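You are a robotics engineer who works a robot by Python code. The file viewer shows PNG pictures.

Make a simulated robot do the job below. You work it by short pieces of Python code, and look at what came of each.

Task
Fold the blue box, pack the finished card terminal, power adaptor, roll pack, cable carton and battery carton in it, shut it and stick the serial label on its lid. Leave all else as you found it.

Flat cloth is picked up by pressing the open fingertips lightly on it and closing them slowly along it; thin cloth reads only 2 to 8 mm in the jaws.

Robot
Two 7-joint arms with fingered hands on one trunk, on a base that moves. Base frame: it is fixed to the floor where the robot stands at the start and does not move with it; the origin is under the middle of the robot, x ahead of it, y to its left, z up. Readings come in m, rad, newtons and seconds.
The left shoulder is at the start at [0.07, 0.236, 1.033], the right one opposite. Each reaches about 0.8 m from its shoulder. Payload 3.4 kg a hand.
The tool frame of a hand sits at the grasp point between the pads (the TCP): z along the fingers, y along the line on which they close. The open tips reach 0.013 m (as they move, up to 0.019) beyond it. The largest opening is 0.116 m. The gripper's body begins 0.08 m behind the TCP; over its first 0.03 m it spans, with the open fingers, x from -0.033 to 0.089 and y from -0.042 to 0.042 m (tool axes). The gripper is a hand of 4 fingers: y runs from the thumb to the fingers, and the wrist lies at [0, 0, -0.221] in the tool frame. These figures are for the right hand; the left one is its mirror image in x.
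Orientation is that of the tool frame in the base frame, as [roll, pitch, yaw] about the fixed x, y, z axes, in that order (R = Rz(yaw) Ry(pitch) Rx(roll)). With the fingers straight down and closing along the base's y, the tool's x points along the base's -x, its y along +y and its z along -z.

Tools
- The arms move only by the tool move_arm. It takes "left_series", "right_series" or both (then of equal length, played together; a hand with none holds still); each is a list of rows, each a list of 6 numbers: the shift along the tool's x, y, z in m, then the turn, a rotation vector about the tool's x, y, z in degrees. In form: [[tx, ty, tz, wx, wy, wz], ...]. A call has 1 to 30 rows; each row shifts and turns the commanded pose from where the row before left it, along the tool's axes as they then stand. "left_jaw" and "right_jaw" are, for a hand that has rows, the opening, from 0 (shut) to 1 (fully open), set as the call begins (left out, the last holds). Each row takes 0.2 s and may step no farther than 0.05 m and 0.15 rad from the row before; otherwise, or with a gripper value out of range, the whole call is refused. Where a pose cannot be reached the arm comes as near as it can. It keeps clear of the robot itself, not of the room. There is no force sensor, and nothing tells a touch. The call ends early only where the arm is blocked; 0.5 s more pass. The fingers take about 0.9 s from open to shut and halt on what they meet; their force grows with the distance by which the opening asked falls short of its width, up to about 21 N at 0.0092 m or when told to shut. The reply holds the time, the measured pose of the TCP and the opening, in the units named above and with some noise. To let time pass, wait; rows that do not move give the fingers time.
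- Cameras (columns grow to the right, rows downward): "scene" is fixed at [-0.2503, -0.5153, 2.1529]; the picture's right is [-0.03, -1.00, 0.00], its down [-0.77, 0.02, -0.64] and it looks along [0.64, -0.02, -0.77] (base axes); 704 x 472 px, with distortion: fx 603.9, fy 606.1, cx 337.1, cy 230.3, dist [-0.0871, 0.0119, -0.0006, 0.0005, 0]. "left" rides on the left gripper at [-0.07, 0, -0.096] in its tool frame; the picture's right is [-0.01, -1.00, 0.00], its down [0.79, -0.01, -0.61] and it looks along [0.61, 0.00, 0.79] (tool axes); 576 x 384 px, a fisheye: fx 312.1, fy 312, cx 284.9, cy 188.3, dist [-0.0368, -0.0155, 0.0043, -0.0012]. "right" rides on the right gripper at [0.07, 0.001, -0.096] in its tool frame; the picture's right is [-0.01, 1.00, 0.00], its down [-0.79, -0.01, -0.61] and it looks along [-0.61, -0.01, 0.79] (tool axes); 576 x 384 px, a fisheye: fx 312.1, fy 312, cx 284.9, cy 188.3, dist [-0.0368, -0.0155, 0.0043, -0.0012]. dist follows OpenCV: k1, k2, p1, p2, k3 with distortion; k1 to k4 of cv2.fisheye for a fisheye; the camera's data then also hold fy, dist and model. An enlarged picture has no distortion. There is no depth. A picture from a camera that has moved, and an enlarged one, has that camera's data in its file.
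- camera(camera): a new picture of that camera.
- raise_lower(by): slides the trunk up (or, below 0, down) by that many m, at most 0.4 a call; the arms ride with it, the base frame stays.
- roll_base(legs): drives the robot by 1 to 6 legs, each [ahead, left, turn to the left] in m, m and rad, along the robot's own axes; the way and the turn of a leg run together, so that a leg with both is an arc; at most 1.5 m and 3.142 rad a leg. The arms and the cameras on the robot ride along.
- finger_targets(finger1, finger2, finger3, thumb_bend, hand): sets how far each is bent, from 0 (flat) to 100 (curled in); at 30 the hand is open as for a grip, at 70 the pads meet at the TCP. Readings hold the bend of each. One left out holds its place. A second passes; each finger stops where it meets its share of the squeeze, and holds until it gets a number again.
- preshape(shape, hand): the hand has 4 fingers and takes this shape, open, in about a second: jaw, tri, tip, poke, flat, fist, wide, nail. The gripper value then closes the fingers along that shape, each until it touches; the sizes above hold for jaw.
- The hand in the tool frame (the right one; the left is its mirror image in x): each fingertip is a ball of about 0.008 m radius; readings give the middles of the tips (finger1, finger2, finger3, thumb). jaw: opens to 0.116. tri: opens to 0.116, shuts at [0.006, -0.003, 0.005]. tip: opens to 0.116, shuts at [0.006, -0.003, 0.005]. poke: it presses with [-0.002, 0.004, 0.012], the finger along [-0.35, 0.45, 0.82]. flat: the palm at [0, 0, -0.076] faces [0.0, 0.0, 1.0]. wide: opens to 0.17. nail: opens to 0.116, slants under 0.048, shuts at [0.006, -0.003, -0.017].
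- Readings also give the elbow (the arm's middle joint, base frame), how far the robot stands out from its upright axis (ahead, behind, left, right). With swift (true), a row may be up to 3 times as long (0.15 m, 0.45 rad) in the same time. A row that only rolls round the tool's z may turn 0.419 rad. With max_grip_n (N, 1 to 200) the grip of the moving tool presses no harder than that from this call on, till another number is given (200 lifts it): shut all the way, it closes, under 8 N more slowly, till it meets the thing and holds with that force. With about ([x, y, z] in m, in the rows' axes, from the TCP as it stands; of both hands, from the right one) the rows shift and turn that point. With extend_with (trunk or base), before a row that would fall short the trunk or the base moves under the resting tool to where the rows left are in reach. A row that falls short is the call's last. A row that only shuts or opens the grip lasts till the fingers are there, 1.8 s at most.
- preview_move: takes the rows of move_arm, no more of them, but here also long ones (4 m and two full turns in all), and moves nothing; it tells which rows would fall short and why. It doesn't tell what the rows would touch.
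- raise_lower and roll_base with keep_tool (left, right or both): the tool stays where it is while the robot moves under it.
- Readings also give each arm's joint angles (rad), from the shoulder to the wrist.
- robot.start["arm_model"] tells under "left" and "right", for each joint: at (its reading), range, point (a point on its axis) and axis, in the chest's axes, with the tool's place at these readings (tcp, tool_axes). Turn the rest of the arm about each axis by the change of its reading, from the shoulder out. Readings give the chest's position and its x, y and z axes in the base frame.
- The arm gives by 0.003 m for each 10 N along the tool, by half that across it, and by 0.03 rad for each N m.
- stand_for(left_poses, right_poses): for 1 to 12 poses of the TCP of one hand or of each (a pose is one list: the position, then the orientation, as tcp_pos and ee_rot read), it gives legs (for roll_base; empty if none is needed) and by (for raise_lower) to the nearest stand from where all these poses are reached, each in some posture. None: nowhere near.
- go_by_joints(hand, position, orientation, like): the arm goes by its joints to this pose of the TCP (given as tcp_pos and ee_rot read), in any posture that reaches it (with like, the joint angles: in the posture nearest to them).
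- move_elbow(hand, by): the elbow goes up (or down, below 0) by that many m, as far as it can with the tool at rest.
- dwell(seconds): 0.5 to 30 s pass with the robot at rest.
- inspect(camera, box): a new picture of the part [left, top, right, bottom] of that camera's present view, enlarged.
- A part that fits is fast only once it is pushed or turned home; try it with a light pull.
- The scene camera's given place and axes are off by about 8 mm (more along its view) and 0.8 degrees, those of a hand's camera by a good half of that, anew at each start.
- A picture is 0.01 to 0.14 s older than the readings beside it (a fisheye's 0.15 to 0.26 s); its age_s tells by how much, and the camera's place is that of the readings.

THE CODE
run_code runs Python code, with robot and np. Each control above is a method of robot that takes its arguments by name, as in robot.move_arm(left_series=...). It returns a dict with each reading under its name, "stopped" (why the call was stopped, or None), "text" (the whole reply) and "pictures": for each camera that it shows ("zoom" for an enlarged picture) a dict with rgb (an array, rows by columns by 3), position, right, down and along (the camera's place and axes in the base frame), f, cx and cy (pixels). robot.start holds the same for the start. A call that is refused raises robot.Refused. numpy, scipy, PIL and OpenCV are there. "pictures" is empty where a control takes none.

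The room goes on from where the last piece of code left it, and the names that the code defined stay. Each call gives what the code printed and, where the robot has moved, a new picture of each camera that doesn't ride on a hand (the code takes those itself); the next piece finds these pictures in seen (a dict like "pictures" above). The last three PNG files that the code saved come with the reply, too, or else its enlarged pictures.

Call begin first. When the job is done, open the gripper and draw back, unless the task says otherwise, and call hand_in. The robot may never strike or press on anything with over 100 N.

Request:
begin()

```text
The code runs in /workdir/runs/start0.
clock: 0.0
left_tcp_pos: [0.494, -0.0148, 1.1147]
left_ee_rot: [-3.141, 0.001, 3.14]
left_finger_gap: 0.1157
left_shape: jaw
left_bend: [30.0, 30.0, 30.0, 30.0]
left_fingertips: [[-0.0188, 0.0653, 0.0051], [0.019, 0.066, 0.0045], [0.0185, -0.0657, 0.005], [-0.0186, -0.0658, 0.0054]]
left_joint angles: [2.258, -0.239, -1.833, 0.414, -0.899, 2.009, -0.855]
left_elbow: [0.2741, 0.1418, 1.1926]
right_tcp_pos: [0.3518, -0.4542, 1.1248]
right_ee_rot: [3.139, -0.001, 3.14]
right_finger_gap: 0.1159
right_shape: jaw
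right_bend: [30.0, 30.0, 30.0, 30.0]
right_fingertips: [[0.0193, 0.0656, 0.0052], [-0.0187, 0.0658, 0.0049], [-0.0192, -0.0661, 0.0052], [0.0194, -0.0658, 0.0055]]
right_joint angles: [0.162, 2.454, 0.005, 1.44, -0.705, 1.836, 1.489]
right_elbow: [0.0627, -0.4093, 1.2435]
trunk travel left (down, up): [-0.539, 0.401]
robot x, y, heading: [-0.0029, -0.0026, -0.0]
stands out: [0.589, 0.263, 0.298, 0.529]
chest position: [0.0022, -0.0004, 1.0344]
chest axes: [[1.0, 0.0, -0.0022], [0.0, 1.0, 0.0017], [0.0022, -0.0017, 1.0]]
at 0 s; pictures: scene
```

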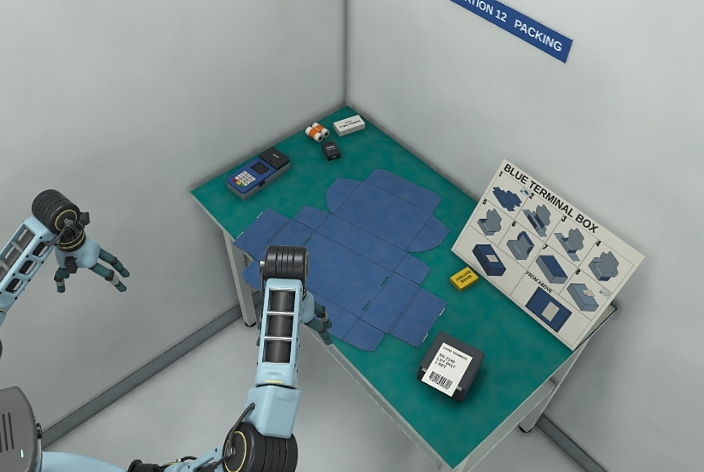

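```python
from PIL import Image
import json
print({k:(v if k not in('pictures','arm_model','text') else '..') for k,v in robot.start.items()})
print(robot.start['arm_model'])
r=robot.inspect(camera='scene',box=[445,150,655,355])
Image.fromarray(r['pictures']['zoom']['rgb']).save('a.png')
print({k:v for k,v in r['pictures']['zoom'].items() if k!='rgb'}, r['pictures']['zoom']['rgb'].shape)
r=robot.inspect(camera='scene',box=[215,150,475,365])
Image.fromarray(r['pictures']['zoom']['rgb']).save('b.png')
r=robot.inspect(camera='scene',box=[210,95,390,215])
Image.fromarray(r['pictures']['zoom']['rgb']).save('c.png')
```

```text
{'stopped': None, 'text': '..', 'clock': 0.0, 'left_tcp_pos': [0.494, -0.0148, 1.1147], 'left_ee_rot': [-3.141, 0.001, 3.14], 'left_finger_gap': 0.1157, 'left_shape': 'jaw', 'left_bend': [30.0, 30.0, 30.0, 30.0], 'left_fingertips': [[-0.0188, 0.0653, 0.0051], [0.019, 0.066, 0.0045], [0.0185, -0.0657, 0.005], [-0.0186, -0.0658, 0.0054]], 'left_joint angles': [2.258, -0.239, -1.833, 0.414, -0.899, 2.009, -0.855], 'left_elbow': [0.2741, 0.1418, 1.1926], 'right_tcp_pos': [0.3518, -0.4542, 1.1248], 'right_ee_rot': [3.139, -0.001, 3.14], 'right_finger_gap': 0.1159, 'right_shape': 'jaw', 'right_bend': [30.0, 30.0, 30.0, 30.0], 'right_fingertips': [[0.0193, 0.0656, 0.0052], [-0.0187, 0.0658, 0.0049], [-0.0192, -0.0661, 0.0052], [0.0194, -0.0658, 0.0055]], 'right_joint angles': [0.162, 2.454, 0.005, 1.44, -0.705, 1.836, 1.489], 'right_elbow': [0.0627, -0.4093, 1.2435], 'trunk travel left (down, up)': [-0.539, 0.401], 'robot x, y, heading': [-0.0029, -0.0026, -0.0], 'stands out': [0.589, 0.263, 0.298, 0.529], 'chest position': [0.0022, -0.0004, 1.0344], 'chest axes': [[1.0, 0.0, -0.0022], [0.0, 1.0, 0.0017], [0.0022, -0.0017, 1.0]], 'pictures': '..', 'arm_model':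 '..'}
{'left': {'at': [2.25793, -0.23876, -1.83225, 0.41399, -0.89867, 2.0087, -0.85469], 'range': [[-1.15192, 2.96706], [-0.40143, 2.56563], [-2.56563, 2.56563], [0.03491, 2.51327], [-2.86234, 2.86234], [-2.00713, 2.00713], [-3.00197, 3.00197]], 'point': [[0.0678, 0.1709, -0.0001], [0.0678, 0.2378, -0.0002], [0.1293, 0.2185, 0.0506], [0.2725, 0.1465, 0.1591], [0.3477, 0.1108, 0.2168], [0.4883, -0.0117, 0.3051], [0.4885, -0.0118, 0.2501]], 'axis': [[0.0, -1.0, 0.0017], [-0.636, 0.0013, 0.7717], [-0.7498, 0.2355, -0.6183], [0.6615, 0.2499, -0.707], [-0.6817, 0.5934, -0.428], [0.6565, 0.7543, 0.0003], [-0.0035, 0.0026, 1.0]], 'slides': [False, False, False, False, False, False, False], 'tcp': [0.4891, -0.0122, 0.0837], 'tool_axes': [[-1.0, 0.0, -0.0035], [0.0001, 1.0, -0.0026], [0.0035, -0.0026, -1.0]]}, 'right': {'at': [0.16232, 2.45463, 0.00471, 1.44025, -0.70546, 1.83521, 1.48842], 'range': [[-1.15192, 2.96706], [-0.40143, 2.56563], [-2.56563, 2.56563], [0.03491, 2.51327], [-2.86234, 2.86234], [-2.00713, 2.00713], [-3.00197, 3.00197]], 'point': [[0.0678, -0.1674, 0.0005], [0.0678, -0.2343, 0.0006], [0.0574, -0.2863, 0.0633], [0.0614, -0.4073, 0.2143], [0.1474, -0.433, 0.2611], [0.3458, -0.4492, 0.3158], [0.346, -0.4493, 0.2608]], 'axis': [[0.0, -1.0, 0.0017], [-0.9865, -0.0003, -0.1638], [-0.1266, -0.633, 0.7638], [-0.1086, 0.7742, 0.6236], [0.9611, -0.0785, 0.2648], [0.082, 0.9966, -0.0021], [0.0034, -0.0024, -1.0]], 'slides': [False, False, False, False, False, False, False], 'tcp': [0.3465, -0.4497, 0.0943], 'tool_axes': [[-1.0, -0.0002, -0.0034], [-0.0002, 1.0, -0.0024], [0.0034, -0.0024, -1.0]]}}
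{'position': array([-0.2503, -0.5153,  2.1529]), 'right': array([-0.0272, -0.9996,  0.    ]), 'down': array([-0.7701,  0.0209, -0.6375]), 'along': array([ 0.6373, -0.0173, -0.7704]), 'f': 1362.9, 'cx': -139.1, 'cy': 184.8, 'age_s': 0.049} (474, 704, 3)
at 0 s; pictures: a.png, b.png, c.png
```

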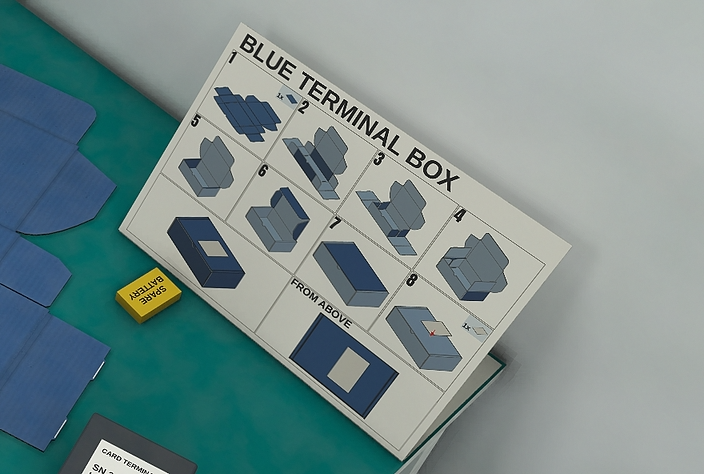

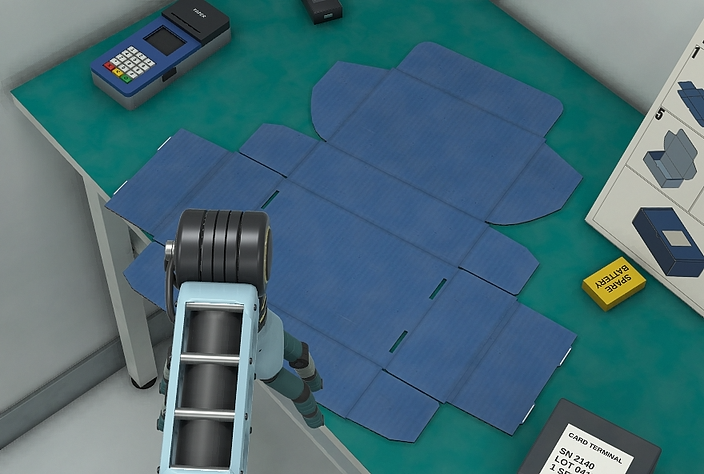

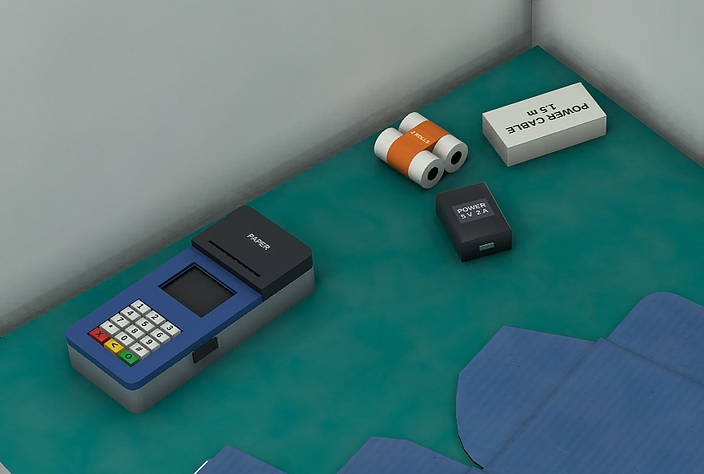

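```python
def zoom(cam,box,fn):
    r=robot.inspect(camera=cam,box=box)
    p=r['pictures']['zoom']
    Image.fromarray(p['rgb']).save(fn)
    return p
zoom('scene',[475,175,575,255],'a.png')
zoom('scene',[535,205,635,305],'b.png')
zoom('scene',[460,235,580,345],'c.png')
```

```text
at 0 s; pictures: a.png, b.png, c.png
```

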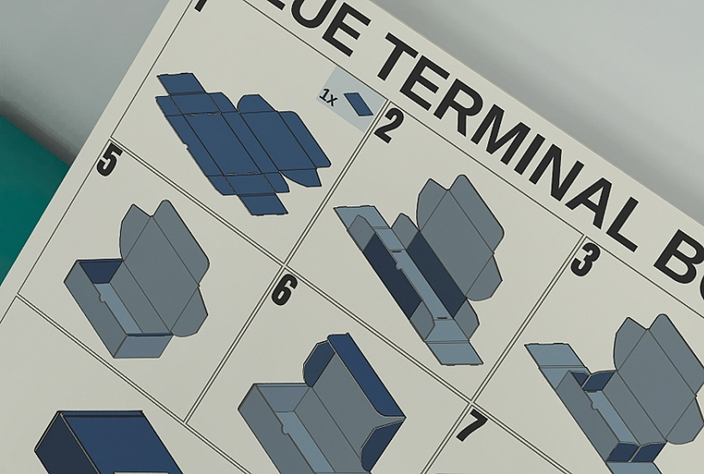

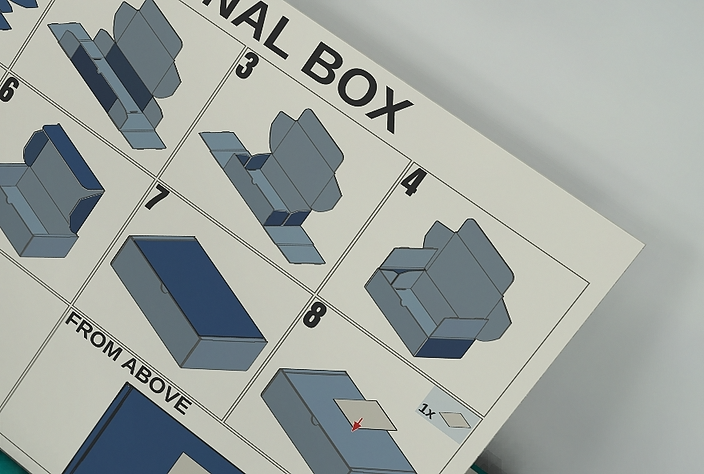

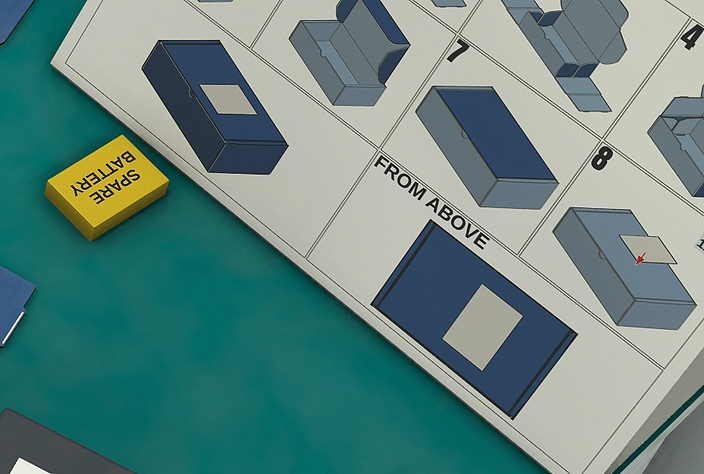

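```python
import cv2
from scipy.spatial.transform import Rotation as Rot
np.set_printoptions(precision=4,suppress=True,linewidth=150)
def cam(c,fn=None):
    r=robot.camera(camera=c); p=r['pictures'][c]
    if fn: Image.fromarray(p['rgb']).save(fn)
    return p
pl=cam('left','a.png'); pr=cam('right','b.png')
for p in (pl,pr,robot.start['pictures']['scene']): print({k:v for k,v in p.items() if k!='rgb'})
```

```text
{'position': array([ 0.5631, -0.0167,  1.2104]), 'right': array([ 0.0091, -1.    , -0.0011]), 'down': array([-0.7934, -0.0079,  0.6086]), 'along': array([-0.6086, -0.0046, -0.7935]), 'f': 312.1, 'cx': 284.9, 'cy': 188.3, 'fy': 312.0, 'dist': array([-0.0368, -0.0155,  0.0043, -0.0012]), 'model': 'fisheye', 'age_s': 0.218}
{'position': array([ 0.2817, -0.454 ,  1.2193]), 'right': array([0.0087, 1.    , 0.0008]), 'down': array([ 0.7956, -0.0074,  0.6058]), 'along': array([ 0.6058, -0.0047, -0.7957]), 'f': 312.1, 'cx': 284.9, 'cy': 188.3, 'fy': 312.0, 'dist': array([-0.0368, -0.0155,  0.0043, -0.0012]), 'model': 'fisheye', 'age_s': 0.241}
{'position': array([-0.2503, -0.5153,  2.1529]), 'right': array([-0.0272, -0.9996,  0.    ]), 'down': array([-0.7701,  0.0209, -0.6375]), 'along': array([ 0.6373, -0.0173, -0.7704]), 'f': 603.9, 'cx': 337.1, 'cy': 230.3, 'fy': 606.1, 'dist': array([-0.0871,  0.0119, -0.0006,  0.0005,  0.    ]), 'model': 'radial', 'age_s': 0.049}
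at 0 s; pictures: a.png, b.png
```

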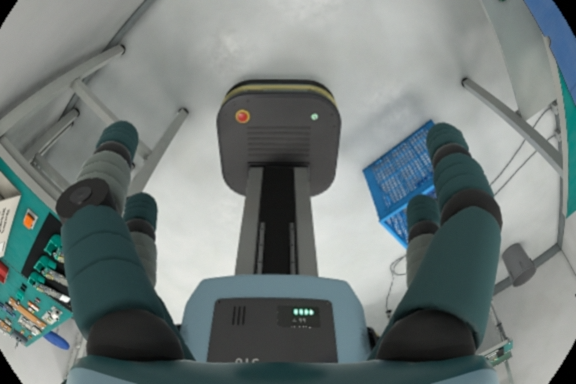

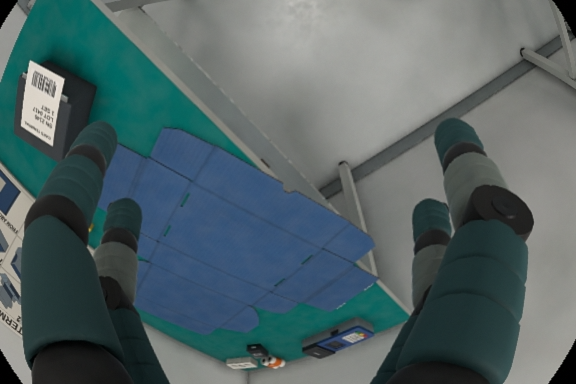

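```python
def Kd(p):
    return np.array([[p['f'],0,p['cx']],[0,p.get('fy',p['f']),p['cy']],[0,0,1.]])
def Rc(p):
    return np.array([p['right'],p['down'],p['along']],float).T
def ray(p,u,v):
    pt=np.array([[[u,v]]],float)
    m=p.get('model')
    if m=='fisheye':
        xd=(u-p['cx'])/p['f']; yd=(v-p['cy'])/p['fy']; rd=np.hypot(xd,yd); th=rd; k=p['dist']
        for _ in range(20):
            f=th*(1+k[0]*th**2+k[1]*th**4+k[2]*th**6+k[3]*th**8)-rd
            df=1+3*k[0]*th**2+5*k[1]*th**4+7*k[2]*th**6+9*k[3]*th**8
            th-=f/df
        s=np.sin(th)/rd if rd>1e-9 else 1
        d=np.array([xd*s,yd*s,np.cos(th)])
    elif m=='radial':
        x=cv2.undistortPoints(pt,Kd(p),np.array(p['dist']))[0,0]; d=np.array([x[0],x[1],1])
    else:
        d=np.array([(u-p['cx'])/p['f'],(v-p['cy'])/p.get('fy',p['f']),1])
    d=Rc(p)@d
    return np.array(p['position'],float),d/np.linalg.norm(d)
def proj(p,X):
    X=np.atleast_2d(np.array(X,float)); c=(X-np.array(p['position']))@Rc(p)
    m=p.get('model')
    if m=='fisheye':
        r=np.hypot(c[:,0],c[:,1]); th=np.arctan2(r,c[:,2]); k=p['dist']
        td=th*(1+k[0]*th**2+k[1]*th**4+k[2]*th**6+k[3]*th**8)
        td=np.where(th>1.5,td*0+5*th,td)
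        s=td/np.maximum(r,1e-9)
        return np.c_[p['cx']+p['f']*c[:,0]*s,p['cy']+p['fy']*c[:,1]*s]
    x=c[:,0]/c[:,2]; y=c[:,1]/c[:,2]
    if m=='radial':
        k1,k2,p1,p2,k3=p['dist']; r2=x*x+y*y; g=1+k1*r2+k2*r2**2+k3*r2**3
        x,y=x*g+2*p1*x*y+p2*(r2+2*x*x), y*g+p1*(r2+2*y*y)+2*p2*x*y
    return np.c_[p['cx']+p['f']*x,p['cy']+p.get('fy',p['f'])*y]
def onz(p,u,v,z):
    o,d=ray(p,u,v); return o+d*(z-o[2])/d[2]
def tri(*obs):
    A=np.zeros((3,3)); b=np.zeros(3); rs=[]
    for p,u,v in obs:
        o,d=ray(p,u,v); M=np.eye(3)-np.outer(d,d); A+=M; b+=M@o; rs.append((o,M))
    X=np.linalg.solve(A,b)
    return X,[round(float(np.linalg.norm(M@(X-o))),4) for o,M in rs]
ps=robot.start['pictures']['scene']
print(tri((ps,191,192),(pr,409,318)))
print(tri((ps,370,352),(pr,163,128)))
print(tri((ps,346,105),(pr,248,368)))
def up(p,fn,s=2,box=None):
    im=Image.fromarray(p['rgb'])
    if box: im=im.crop(box)
    im.resize((int(im.width*s),int(im.height*s)),Image.LANCZOS).save(fn)
up(pr,'a.png',2); up(ps,'b.png',2)
```

```text
(array([ 0.991 , -0.1225,  0.852 ]), [0.0095, 0.0095])
(array([ 0.4414, -0.6129,  0.8698]), [0.0052, 0.0052])
(array([ 1.3926, -0.5938,  0.8357]), [0.0035, 0.0035])
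at 0 s; pictures: a.png, b.png
```

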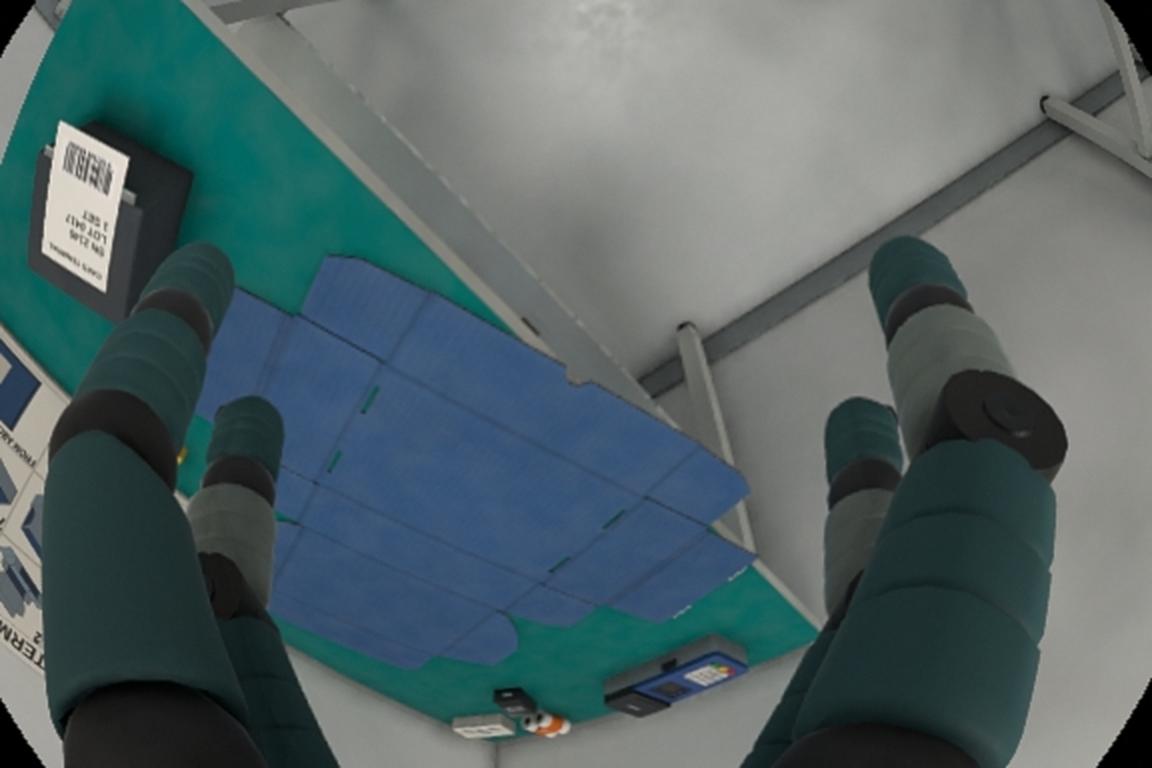

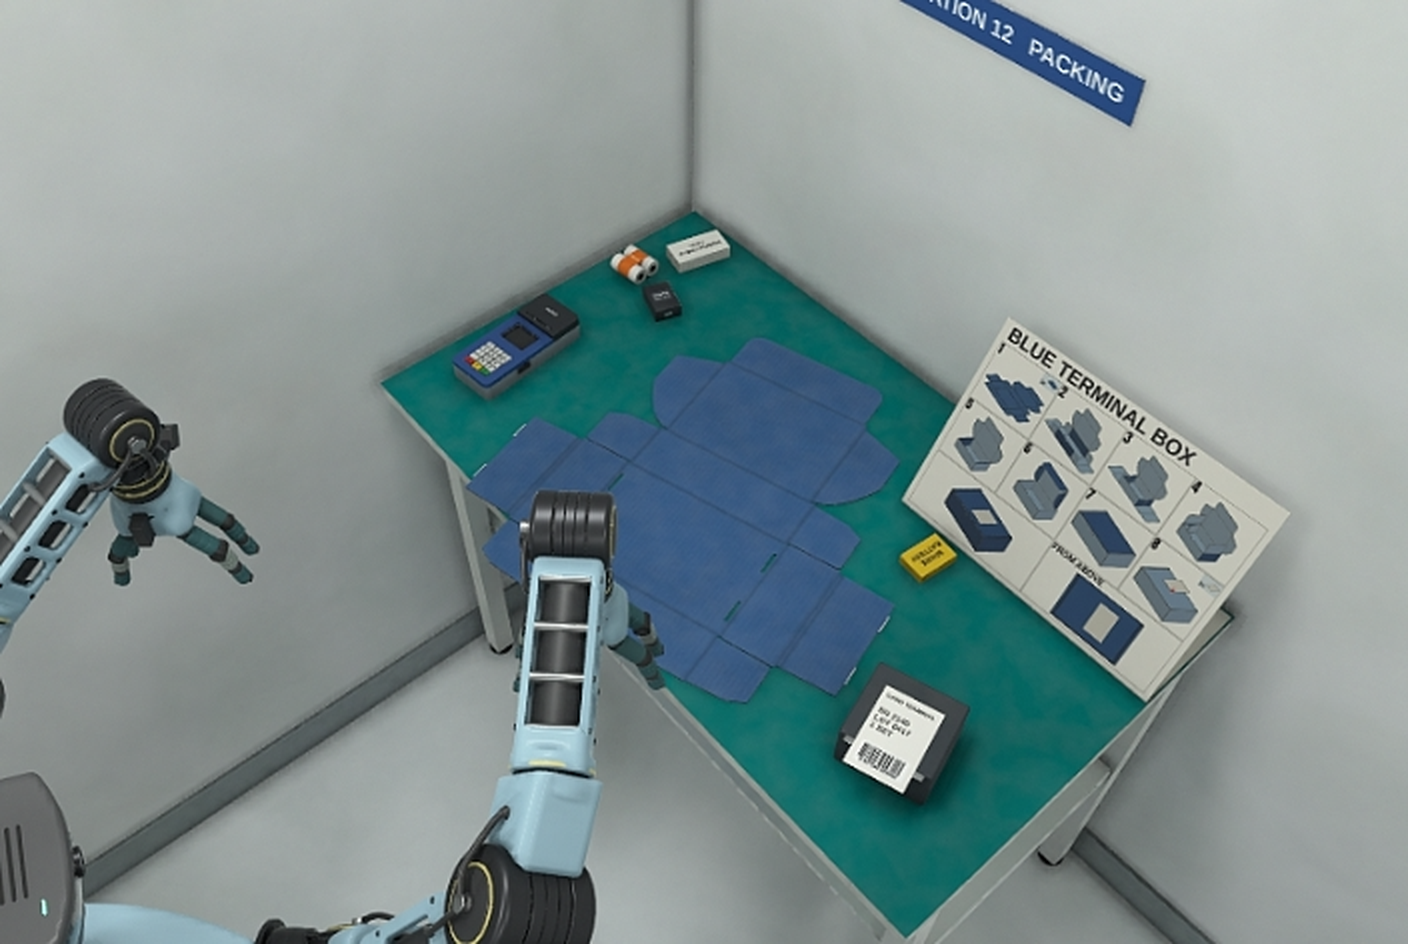

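```python
for n,(u,v) in dict(FL=(190.5,191.5),BL=(347,105.5),FR=(453,469),BR=(619,306)).items(): print(n,onz(ps,u,v,0.85))
def ortho(p,z,o,ex,ey,xr,yr,res,fn=None,grid=0.05):
    # image right = ex, image up = ey
    xs=np.arange(xr[0],xr[1],res); ys=np.arange(yr[1],yr[0],-res)
    X,Y=np.meshgrid(xs,ys)
    P=np.array([o[0],o[1],z])+X.reshape(-1,1)*np.array(ex)+Y.reshape(-1,1)*np.array(ey)
    uv=proj(p,P).astype(np.float32).reshape(len(ys),len(xs),2)
    im=cv2.remap(np.ascontiguousarray(p['rgb']),uv[...,0],uv[...,1],cv2.INTER_CUBIC)
    if grid:
        ov=im.copy()
        for gx in np.arange(np.ceil(xr[0]/grid)*grid,xr[1],grid):
            c=int(round((gx-xr[0])/res)); cv2.line(ov,(c,0),(c,im.shape[0]),(255,255,0),1)
        for gy in np.arange(np.ceil(yr[0]/grid)*grid,yr[1],grid):
            c=int(round((yr[1]-gy)/res)); cv2.line(ov,(0,c),(im.shape[1],c),(255,255,0),1)
        im=cv2.addWeighted(ov,0.25,im,0.75,0)
        for gx in np.arange(np.ceil(xr[0]/grid)*grid,xr[1],grid):
            c=int(round((gx-xr[0])/res)); cv2.putText(im,'%.0f'%(gx*100) if grid>=0.01 else '%.1f'%(gx*100),(c+2,12),0,0.4,(255,255,0),1)
        for gy in np.arange(np.ceil(yr[0]/grid)*grid,yr[1],grid):
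            c=int(round((yr[1]-gy)/res)); cv2.putText(im,'%.0f'%(gy*100),(2,c-2),0,0.4,(255,255,0),1)
    if fn: Image.fromarray(im).save(fn)
    return im
_=ortho(ps,0.85,(0,0),(0,-1,0),(1,0,0),(-0.2,1.5),(-0.1,1.5),0.0016,'a.png',0.1)
```

```text
FL [ 0.9885 -0.1126  0.85  ]
BL [ 1.3734 -0.5929  0.85  ]
FR [ 0.1603 -0.7744  0.85  ]
BR [ 0.5544 -1.2659  0.85  ]
at 0 s; pictures: a.png
```

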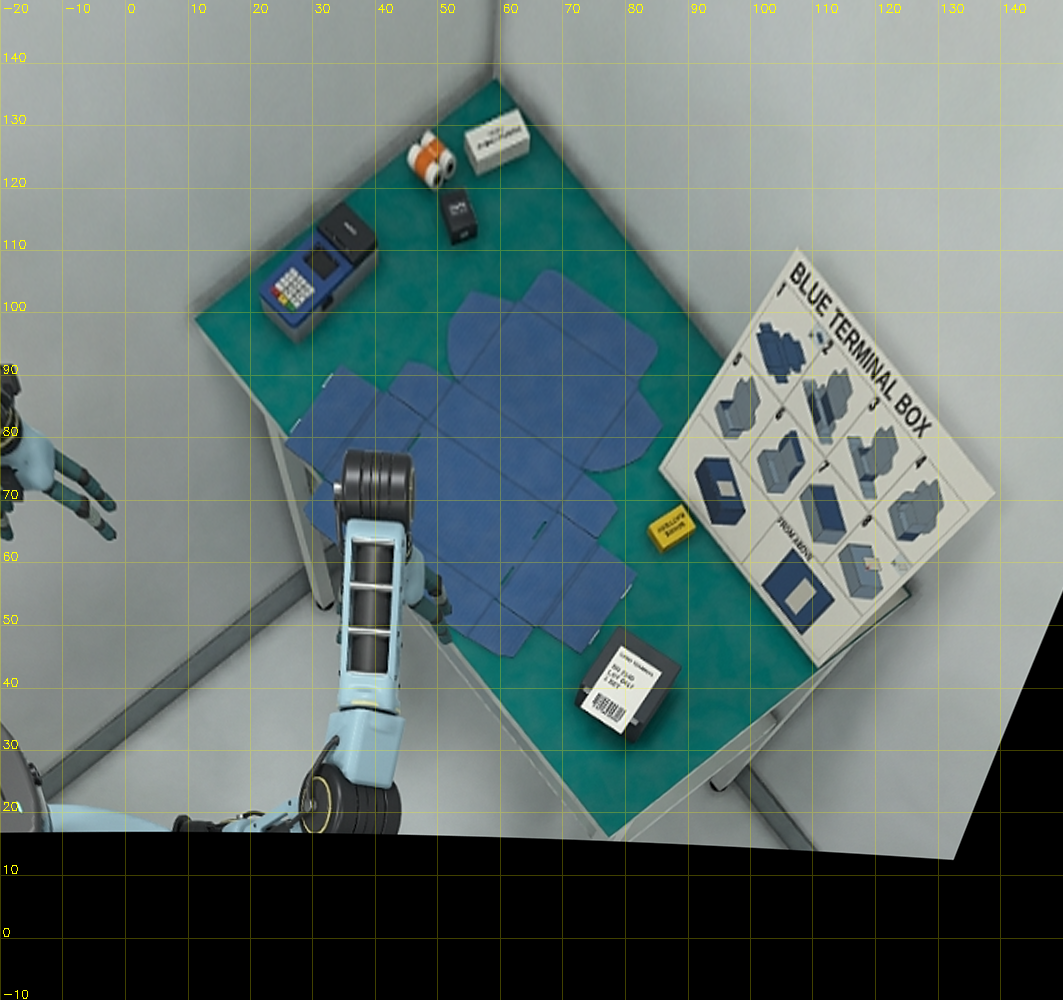

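```python
for z in (0.15,0.25,0.35): print(z,[onz(pl,u,v,z) for u,v in ((280,80),(218,130),(341,130),(280,195))])
print('crate',[onz(pl,u,v,0.2) for u,v in ((432,121),(363,170),(380,220))])
print('legs',onz(pl,465,81,0),onz(pl,184,110,0),onz(pl,120,50,0), onz(ps,250,325,0),onz(ps,524,431,0))
S=robot.start
def upd(r):
    global S
    if 'left_tcp_pos' in r: S=r
    if r.get('stopped'): print('STOPPED:',r['stopped'])
    return r
def meas(h): return np.array(S[h+'_tcp_pos'],float), Rot.from_euler('xyz',S[h+'_ee_rot']).as_matrix()
r=upd(robot.raise_lower(by=0.22)); print(r['text'])
```

```text
0.15 [array([ 0.2285, -0.0013,  0.15  ]), array([0.03  , 0.2371, 0.15  ]), array([ 0.0333, -0.2351,  0.15  ]), array([-0.2872, -0.0018,  0.15  ])]
0.25 [array([ 0.26  , -0.0028,  0.25  ]), array([0.0803, 0.2132, 0.25  ]), array([ 0.0832, -0.2145,  0.25  ]), array([-0.207 , -0.0032,  0.25  ])]
0.35 [array([ 0.2916, -0.0042,  0.35  ]), array([0.1306, 0.1893, 0.35  ]), array([ 0.1332, -0.1939,  0.35  ]), array([-0.1268, -0.0046,  0.35  ])]
crate [array([ 0.1195, -0.5844,  0.2   ]), array([-0.1165, -0.3339,  0.2   ]), array([-0.392 , -0.4633,  0.2   ])]
legs [ 0.2517 -0.829   0.    ] [0.0579 0.4172 0.    ] [0.3688 0.6839 0.    ] [ 1.0368 -0.1918  0.    ] [ 0.5557 -1.2258  0.    ]
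clock: 3.2
left_tcp_pos: [0.4957, -0.0169, 1.3333]
left_ee_rot: [3.141, -0.001, 3.14]
left_finger_gap: 0.1157
left_shape: jaw
left_bend: [30.0, 30.0, 30.0, 30.0]
left_fingertips: [[-0.0188, 0.0653, 0.0051], [0.019, 0.066, 0.0045], [0.0185, -0.0657, 0.005], [-0.0186, -0.0658, 0.0054]]
left_joint angles: [2.251, -0.239, -1.812, 0.41, -0.922, 2.014, -0.853]
left_elbow: [0.2756, 0.1436, 1.4102]
right_tcp_pos: [0.3521, -0.4535, 1.3428]
right_ee_rot: [3.139, -0.001, 3.14]
right_finger_gap: 0.1159
right_shape: jaw
right_bend: [30.0, 30.0, 30.0, 30.0]
right_fingertips: [[0.0193, 0.0656, 0.0052], [-0.0187, 0.0658, 0.0049], [-0.0192, -0.0661, 0.0052], [0.0194, -0.0658, 0.0055]]
right_joint angles: [0.164, 2.454, 0.003, 1.443, -0.705, 1.834, 1.491]
right_elbow: [0.0632, -0.4116, 1.4666]
trunk travel left (down, up): [-0.759, 0.181]
robot x, y, heading: [-0.0029, -0.0026, -0.0]
stands out: [0.59, 0.263, 0.297, 0.529]
chest position: [0.0031, -0.0027, 1.253]
chest axes: [[1.0, 0.0, -0.0023], [0.0, 1.0, 0.0019], [0.0023, -0.0019, 1.0]]
at 3 s; pictures: scene
```

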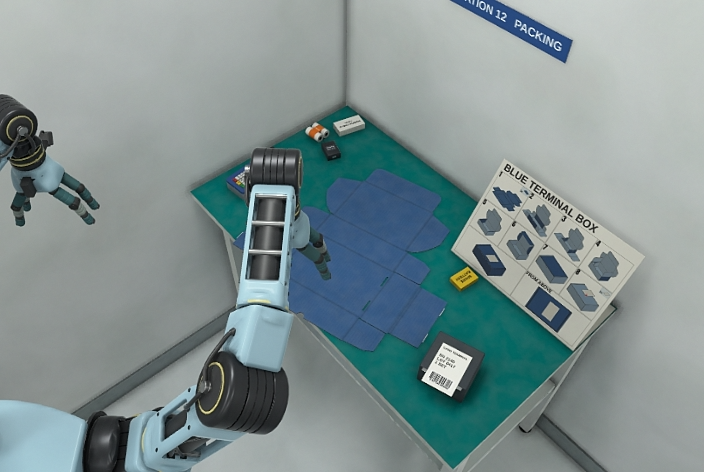

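```python
AM=robot.start['arm_model']
def fk(h,q,full=False):
    m=AM[h]; R=np.eye(3); t=np.zeros(3); pts=[]; axs=[]
    for i in range(7):
        a=np.array(m['axis'][i]); a=a/np.linalg.norm(a); p=np.array(m['point'][i])
        pts.append(R@p+t); axs.append(R@a)
        Ri=Rot.from_rotvec(a*(q[i]-m['at'][i])).as_matrix()
        t=R@(p-Ri@p)+t; R=R@Ri
    P=R@np.array(m['tcp'])+t; Rt=R@np.array(m['tool_axes']).T
    return (P,Rt,np.array(pts),np.array(axs)) if full else (P,Rt)
def chest(): return np.array(S['chest position']), np.array(S['chest axes']).T
for h in ('left','right'):
    c,C=chest(); P,Rt=fk(h,S[h+'_joint angles']); print(c+C@P, meas(h)[0], Rot.from_matrix(C@Rt).as_euler('xyz'))
    print(fk(h,np.zeros(7),True))
r=upd(robot.roll_base(legs=[[0.36,-0.11,0],[0,0,-0.8955]])); print(r['text'])
```

```text
[ 0.4929 -0.0144  1.335 ] [ 0.4957 -0.0169  1.3333] [ 3.1406  0.0003 -3.1398]
(array([ 0.0696,  0.2364, -0.7986]), array([[-0.0001,  1.    ,  0.0021],
       [ 1.    , -0.    , -0.0018],
       [-0.0018,  0.0021, -1.    ]]), array([[ 0.0678,  0.1709, -0.0001],
       [ 0.0678,  0.2378, -0.0002],
       [ 0.0681,  0.2377, -0.0823],
       [ 0.0971,  0.2373, -0.2736],
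       [ 0.0687,  0.2371, -0.3708],
       [ 0.0691,  0.2368, -0.5772],
       [ 0.0692,  0.2367, -0.6322]]), array([[ 0.    , -1.    ,  0.0017],
       [ 1.    , -0.    ,  0.0022],
       [-0.0021,  0.0018,  1.    ],
       [ 0.    , -1.    ,  0.0018],
       [-0.0021,  0.0018,  1.    ],
       [-0.    , -1.    ,  0.0018],
       [-0.0021,  0.0018,  1.    ]]))
[ 0.3496 -0.4525  1.345 ] [ 0.3521 -0.4535  1.3428] [3.1412 0.0008 3.1399]
(array([ 0.0694, -0.2355, -0.7979]), array([[ 0.0002,  1.    ,  0.0022],
       [ 1.    , -0.0002, -0.0016],
       [-0.0016,  0.0022, -1.    ]]), array([[ 0.0678, -0.1674,  0.0005],
       [ 0.0678, -0.2343,  0.0006],
       [ 0.068 , -0.2344, -0.0815],
       [ 0.097 , -0.2348, -0.2729],
       [ 0.0685, -0.2349, -0.37  ],
       [ 0.0689, -0.2352, -0.5764],
       [ 0.069 , -0.2353, -0.6314]]), array([[ 0.    , -1.    ,  0.0017],
       [-1.    , -0.    , -0.0022],
       [ 0.0023, -0.0016, -1.    ],
       [-0.    , -1.    ,  0.0016],
       [ 0.0022, -0.0016, -1.    ],
       [-0.0001, -1.    ,  0.0016],
       [ 0.0022, -0.0016, -1.    ]]))
clock: 8.4
left_tcp_pos: [0.6495, -0.5132, 1.3341]
left_ee_rot: [3.14, -0.001, 2.232]
left_finger_gap: 0.1157
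left_shape: jaw
left_bend: [30.0, 30.0, 30.0, 30.0]
left_fingertips: [[-0.0188, 0.0653, 0.0051], [0.019, 0.066, 0.0045], [0.0185, -0.0657, 0.005], [-0.0186, -0.0658, 0.0054]]
left_joint angles: [2.251, -0.241, -1.812, 0.408, -0.922, 2.016, -0.855]
left_elbow: [0.6407, -0.2423, 1.414]
right_tcp_pos: [0.2161, -0.6685, 1.3435]
right_ee_rot: [3.14, -0.001, 2.231]
right_finger_gap: 0.1159
right_shape: jaw
right_bend: [30.0, 30.0, 30.0, 30.0]
right_fingertips: [[0.0193, 0.0656, 0.0052], [-0.0187, 0.0658, 0.0049], [-0.0192, -0.0661, 0.0052], [0.0194, -0.0658, 0.0055]]
right_joint angles: [0.162, 2.454, 0.005, 1.44, -0.705, 1.836, 1.489]
right_elbow: [0.0742, -0.415, 1.4669]
trunk travel left (down, up): [-0.76, 0.18]
robot x, y, heading: [0.3595, -0.1106, -0.909]
stands out: [0.591, 0.263, 0.298, 0.529]
chest position: [0.3572, -0.1164, 1.2534]
chest axes: [[0.6145, -0.7889, -0.0024], [0.7889, 0.6145, 0.0014], [0.0004, -0.0027, 1.0]]
at 8 s; pictures: scene
```

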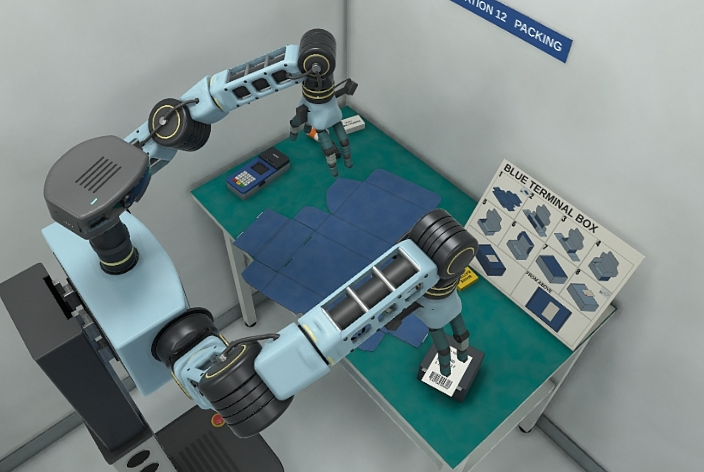

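```python
TH=-0.8955
RT=Rot.from_euler('z',TH).as_matrix(); OT=RT@np.array([0.705,0.208,0.0])
def T2B(p): return RT@np.array(p,float)+OT
def B2T(p): return RT.T@(np.array(p,float)-OT)
def unit(v): v=np.array(v,float); return v/np.linalg.norm(v)
def ori(h,z,c):
    z=unit(z); c=np.array(c,float); c=unit(c-z*(c@z)); x=c if h=='right' else -c
    return np.array([x,np.cross(z,x),z]).T
def measT(h):
    p,R=meas(h); return B2T(p),RT.T@R
def toT(p):
    q=dict(p); q['position']=B2T(p['position'])
    for k in('right','down','along'): q[k]=RT.T@np.array(p[k])
    return q
def base_pose(p,R): return list(map(float,T2B(p))), list(map(float,Rot.from_matrix(RT@R).as_euler('xyz')))
LIM=np.array(AM['left']['range'])
def ik(h,p,R,q0,c=None,it=100,wmid=0.02):
    # p,R in table frame
    cc,C=chest() if c is None else c
    pt=C.T@(T2B(p)-cc); Rt=C.T@RT@R; q=np.array(q0,float); mid=LIM.mean(1); span=LIM[:,1]-LIM[:,0]
    for i in range(it):
        P,Rr,pts,axs=fk(h,q,True)
        e=np.r_[pt-P,0.3*Rot.from_matrix(Rt@Rr.T).as_rotvec()]
        if np.linalg.norm(e)<2e-4 and i>3: break
        J=np.r_[np.cross(axs,P-pts).T,0.3*axs.T]
        Jp=J.T@np.linalg.inv(J@J.T+1e-4*np.eye(6))
        u=(q-mid)/span*2
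        dq=Jp@e+(np.eye(7)-Jp@J)@(-wmid*u**5*5)*(i<it-20)
        n=np.abs(dq).max()
        if n>0.3: dq*=0.3/n
        q=np.clip(q+dq,LIM[:,0]+0.01,LIM[:,1]-0.01)
    return q,float(np.linalg.norm(e))
def armpts(h,q):
    cc,C=chest(); P,R,pts,axs=fk(h,q,True); return np.array([B2T(cc+C@x) for x in pts])
def st():
    for h in('left','right'):
        p,R=measT(h); sg=1 if h=='right' else -1
        print(h,'p',p,'z',R[:,2].round(3),'c',(sg*R[:,0]).round(3),'gap',S[h+'_finger_gap'],S[h+'_shape'],'q',np.round(S[h+'_joint angles'],2),'elb',B2T(S[h+'_elbow']).round(2))
    print('chest',B2T(S['chest position']),'t',S['clock'])
st()
for h,y in(('right',-0.2),('left',0.2)):
    R=ori(h,(0,0,-1),(-1,0,0))
    q,e=ik(h,(0.0,y,1.15),R,S['right_joint angles']); print(q,e,armpts(h,q)[[3,5]])
```

```text
left p [ 0.1016 -0.0219  1.3341] z [-0.001  0.002 -1.   ] c [ 1.    -0.014 -0.001] gap 0.1157 jaw q [ 2.25 -0.24 -1.81  0.41 -0.92  2.02 -0.86] elb [-0.12  0.14  1.41]
right p [-0.0481 -0.4572  1.3435] z [-0.001  0.002 -1.   ] c [-1.     0.015  0.001] gap 0.1159 jaw q [ 0.16  2.45  0.    1.44 -0.7   1.84  1.49] elb [-0.33 -0.41  1.47]
chest [-0.3909 -0.002   1.2534] t 8.4
[-0.3394  2.5442  0.5325  2.0525 -0.742   1.1841  2.309 ] 0.00011244637128671596 [[-0.2269 -0.3803  1.4663]
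 [ 0.0001 -0.2001  1.3715]]
[-0.2841  2.5439  0.4707  2.0792 -0.7226  1.1694  2.2965] 0.00013135516986130855 [[-0.2279  0.3769  1.4701]
 [-0.      0.2001  1.3714]]
at 8 s; pictures: none, as the robot has not moved
```

```python
CMD={}
def sync(h=None):
    for k in ([h] if h else ['left','right']): CMD[k]=measT(k)
def goj(h,p,R,like=None):
    P,E=base_pose(p,R); kw={} if like is None else dict(like=[float(x) for x in like])
    r=upd(robot.go_by_joints(hand=h,position=P,orientation=E,**kw)); CMD[h]=(np.array(p,float),R.copy()); return r
def camT(c,fn=None,s=1.5):
    p=toT(cam(c))
    if fn: up(p,fn,s)
    return p
q0=[0.16,2.45,0,1.8,-0.7,1.5,1.9]
r=goj('right',(0.02,-0.2,1.12),ori('right',(0,0,-1),(-1,0,0)),q0)
r=goj('left',(0.02,0.2,1.12),ori('left',(0,0,-1),(-1,0,0)),q0)
st()
L1=camT('left','a.png',2); R1=camT('right','b.png',2)
```

```text
STOPPED: stopped (left hand): the arm was blocked; the commanded pose is now the measured one
left p [0.0783 0.2524 1.3025] z [ 0.547 -0.714 -0.437] c [ 0.695  0.678 -0.238] gap 0.1157 jaw q [ 0.49  1.25  0.18  2.01 -1.17  1.25 -0.04] elb [-0.26  0.5   1.19]
right p [ 0.0215 -0.1986  1.1196] z [ 0.     0.001 -1.   ] c [-1.  0.  0.] gap 0.1159 jaw q [-0.51  2.48  0.62  2.01 -0.89  1.18  2.38] elb [-0.2  -0.39  1.44]
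chest [-0.391   0.0003  1.2518] t 13.6
at 14 s; pictures: scene, a.png, b.png
```

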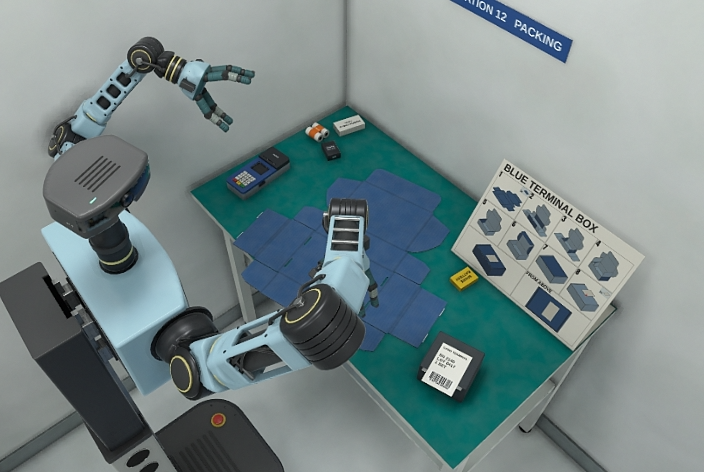

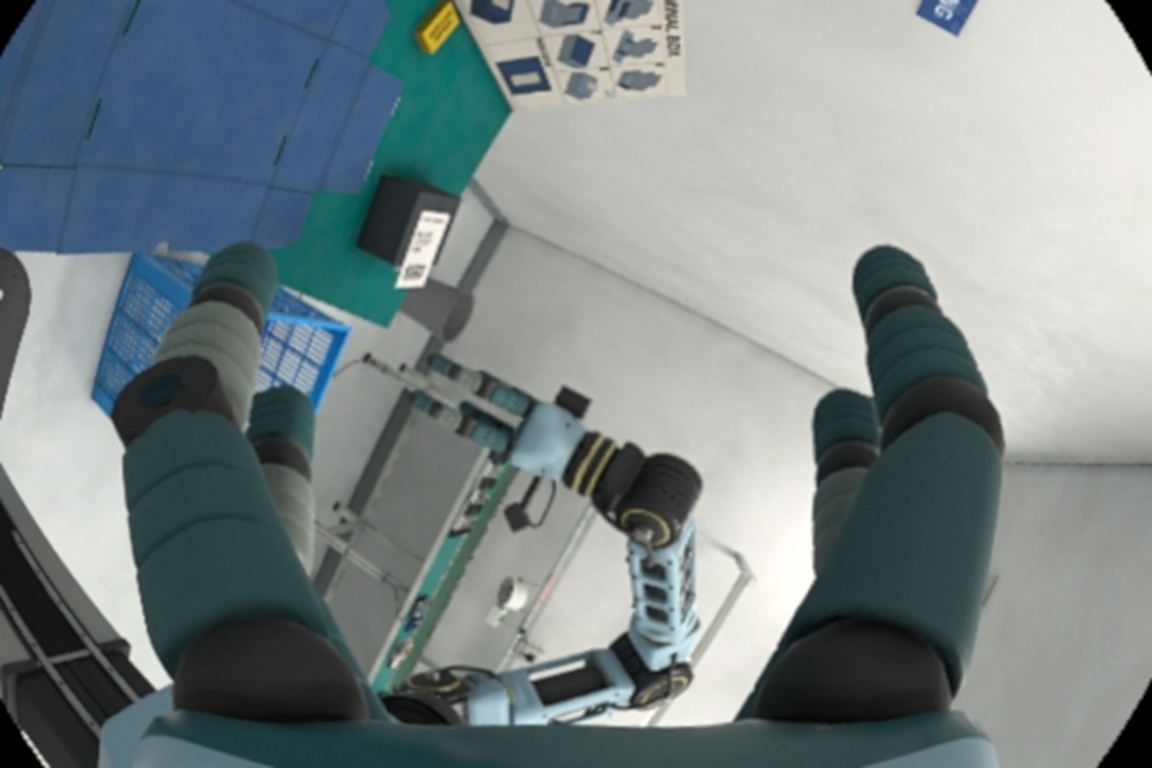

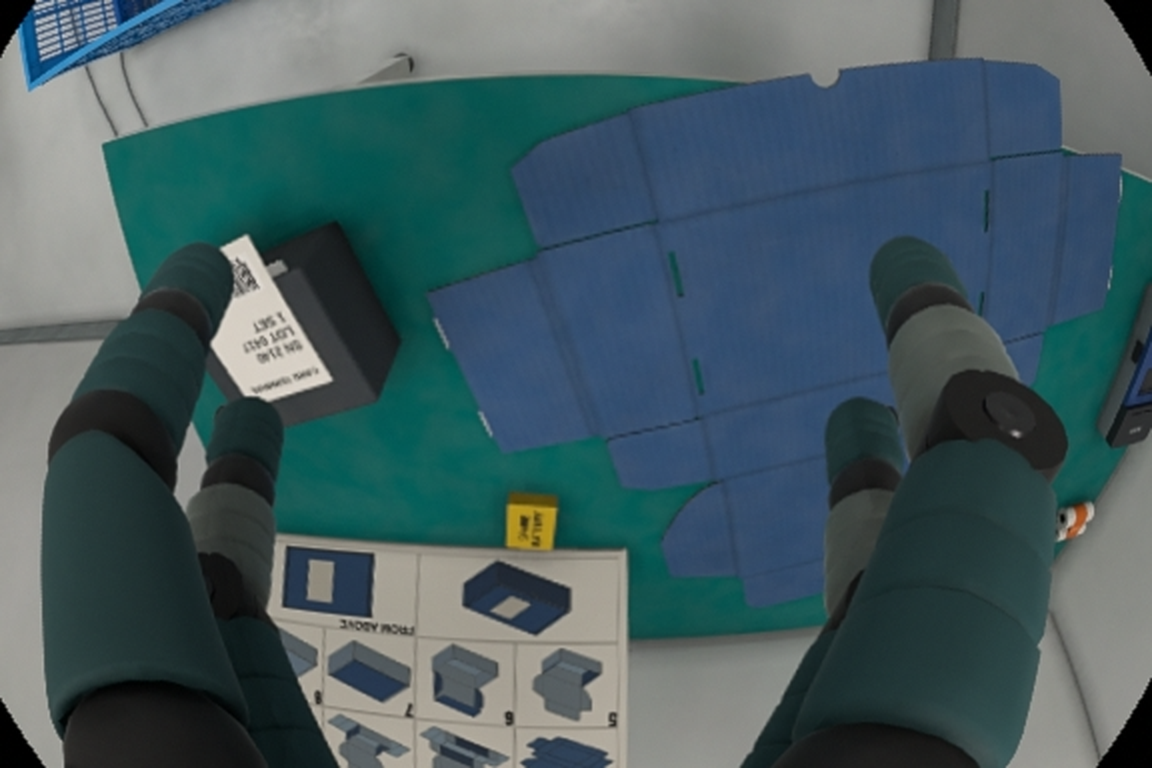

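```python
r=upd(robot.roll_base(legs=[[0,-0.13,0]])); st()
qa=np.array(S['left_joint angles']); qb,e=ik('left',(0.02,0.10,1.14),ori('left',(0,0,-1),(-1,0,0)),S['right_joint angles'])
print(qb,e)
for s in np.linspace(0,1,9):
    q=qa+(qb-qa)*s; a=armpts('left',q); cc,C=chest(); print(a[3].round(2),a[5].round(2),B2T(cc+C@fk('left',q)[0]).round(2))
psT=toT(ps)
# wall/floor line and wall corner
print([onz(psT,u,v,0.0) for u,v in((240,320),(45,448),(150,378))])
print([onz(psT,u,v,0.0) for u,v in((540,427),(590,470))])
```

```text
left p [0.0773 0.1187 1.3022] z [ 0.543 -0.716 -0.438] c [ 0.699  0.675 -0.237] gap 0.1157 jaw q [ 0.5   1.25  0.18  2.01 -1.17  1.25 -0.05] elb [-0.25  0.36  1.2 ]
right p [ 0.0184 -0.3332  1.1196] z [ 0.002  0.002 -1.   ] c [-1.     0.003 -0.002] gap 0.1159 jaw q [-0.51  2.48  0.62  2.01 -0.89  1.18  2.38] elb [-0.2  -0.52  1.44]
chest [-0.3934 -0.1311  1.2517] t 15.4
[-0.423   2.3597  0.566   2.0089 -0.9166  1.2914  2.3212] 2.8658394578987078e-05
[-0.25  0.37  1.19] [-0.05  0.28  1.4 ] [0.07 0.12 1.3 ]
[-0.28  0.38  1.22] [-0.05  0.28  1.4 ] [0.07 0.14 1.28]
[-0.29  0.38  1.26] [-0.05  0.27  1.41] [0.07 0.15 1.26]
[-0.3   0.38  1.29] [-0.04  0.26  1.41] [0.06 0.16 1.24]
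[-0.29  0.37  1.33] [-0.03  0.24  1.41] [0.05 0.16 1.23]
[-0.28  0.36  1.36] [-0.02  0.21  1.41] [0.05 0.15 1.21]
[-0.26  0.34  1.39] [-0.    0.18  1.4 ] [0.04 0.14 1.19]
[-0.24  0.31  1.41] [0.01 0.14 1.39] [0.03 0.12 1.17]
[-0.21  0.29  1.43] [0.02 0.1  1.36] [0.02 0.1  1.14]
[array([0.0747, 0.5275, 0.    ]), array([-0.7905,  0.5384,  0.    ]), array([-0.3459,  0.5372,  0.    ])]
[array([ 0.6562, -0.5704,  0.    ]), array([ 0.6652, -0.7917,  0.    ])]
at 15 s; pictures: scene
```

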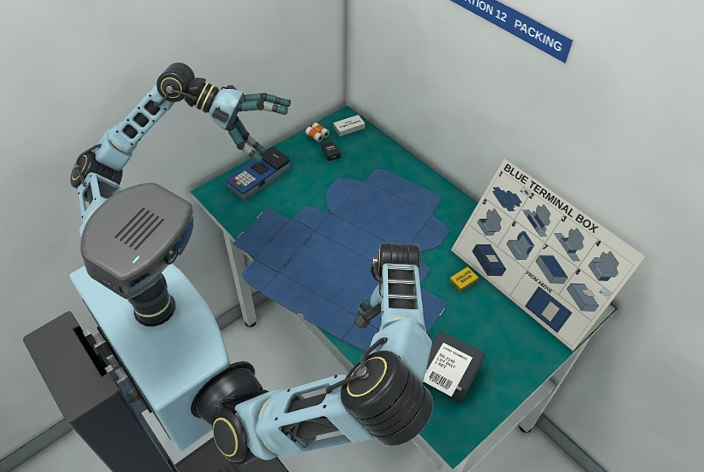

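```python
sync()
r=goj('left',(0.02,0.10,1.14),ori('left',(0,0,-1),(-1,0,0)),qb)
st()
L1=camT('left','a.png',2); R2=camT('right','b.png',2)
```

```text
left p [0.019  0.099  1.1401] z [-0.001 -0.002 -1.   ] c [-1.     0.003  0.001] gap 0.1157 jaw q [-0.42  2.34  0.58  2.02 -0.93  1.3   2.33] elb [-0.21  0.29  1.43]
right p [ 0.018  -0.3327  1.1204] z [ 0.002  0.002 -1.   ] c [-1.     0.003 -0.002] gap 0.1159 jaw q [-0.51  2.48  0.62  2.01 -0.89  1.18  2.38] elb [-0.2  -0.52  1.44]
chest [-0.3922 -0.1308  1.2535] t 18.8
at 19 s; pictures: scene, a.png, b.png
```

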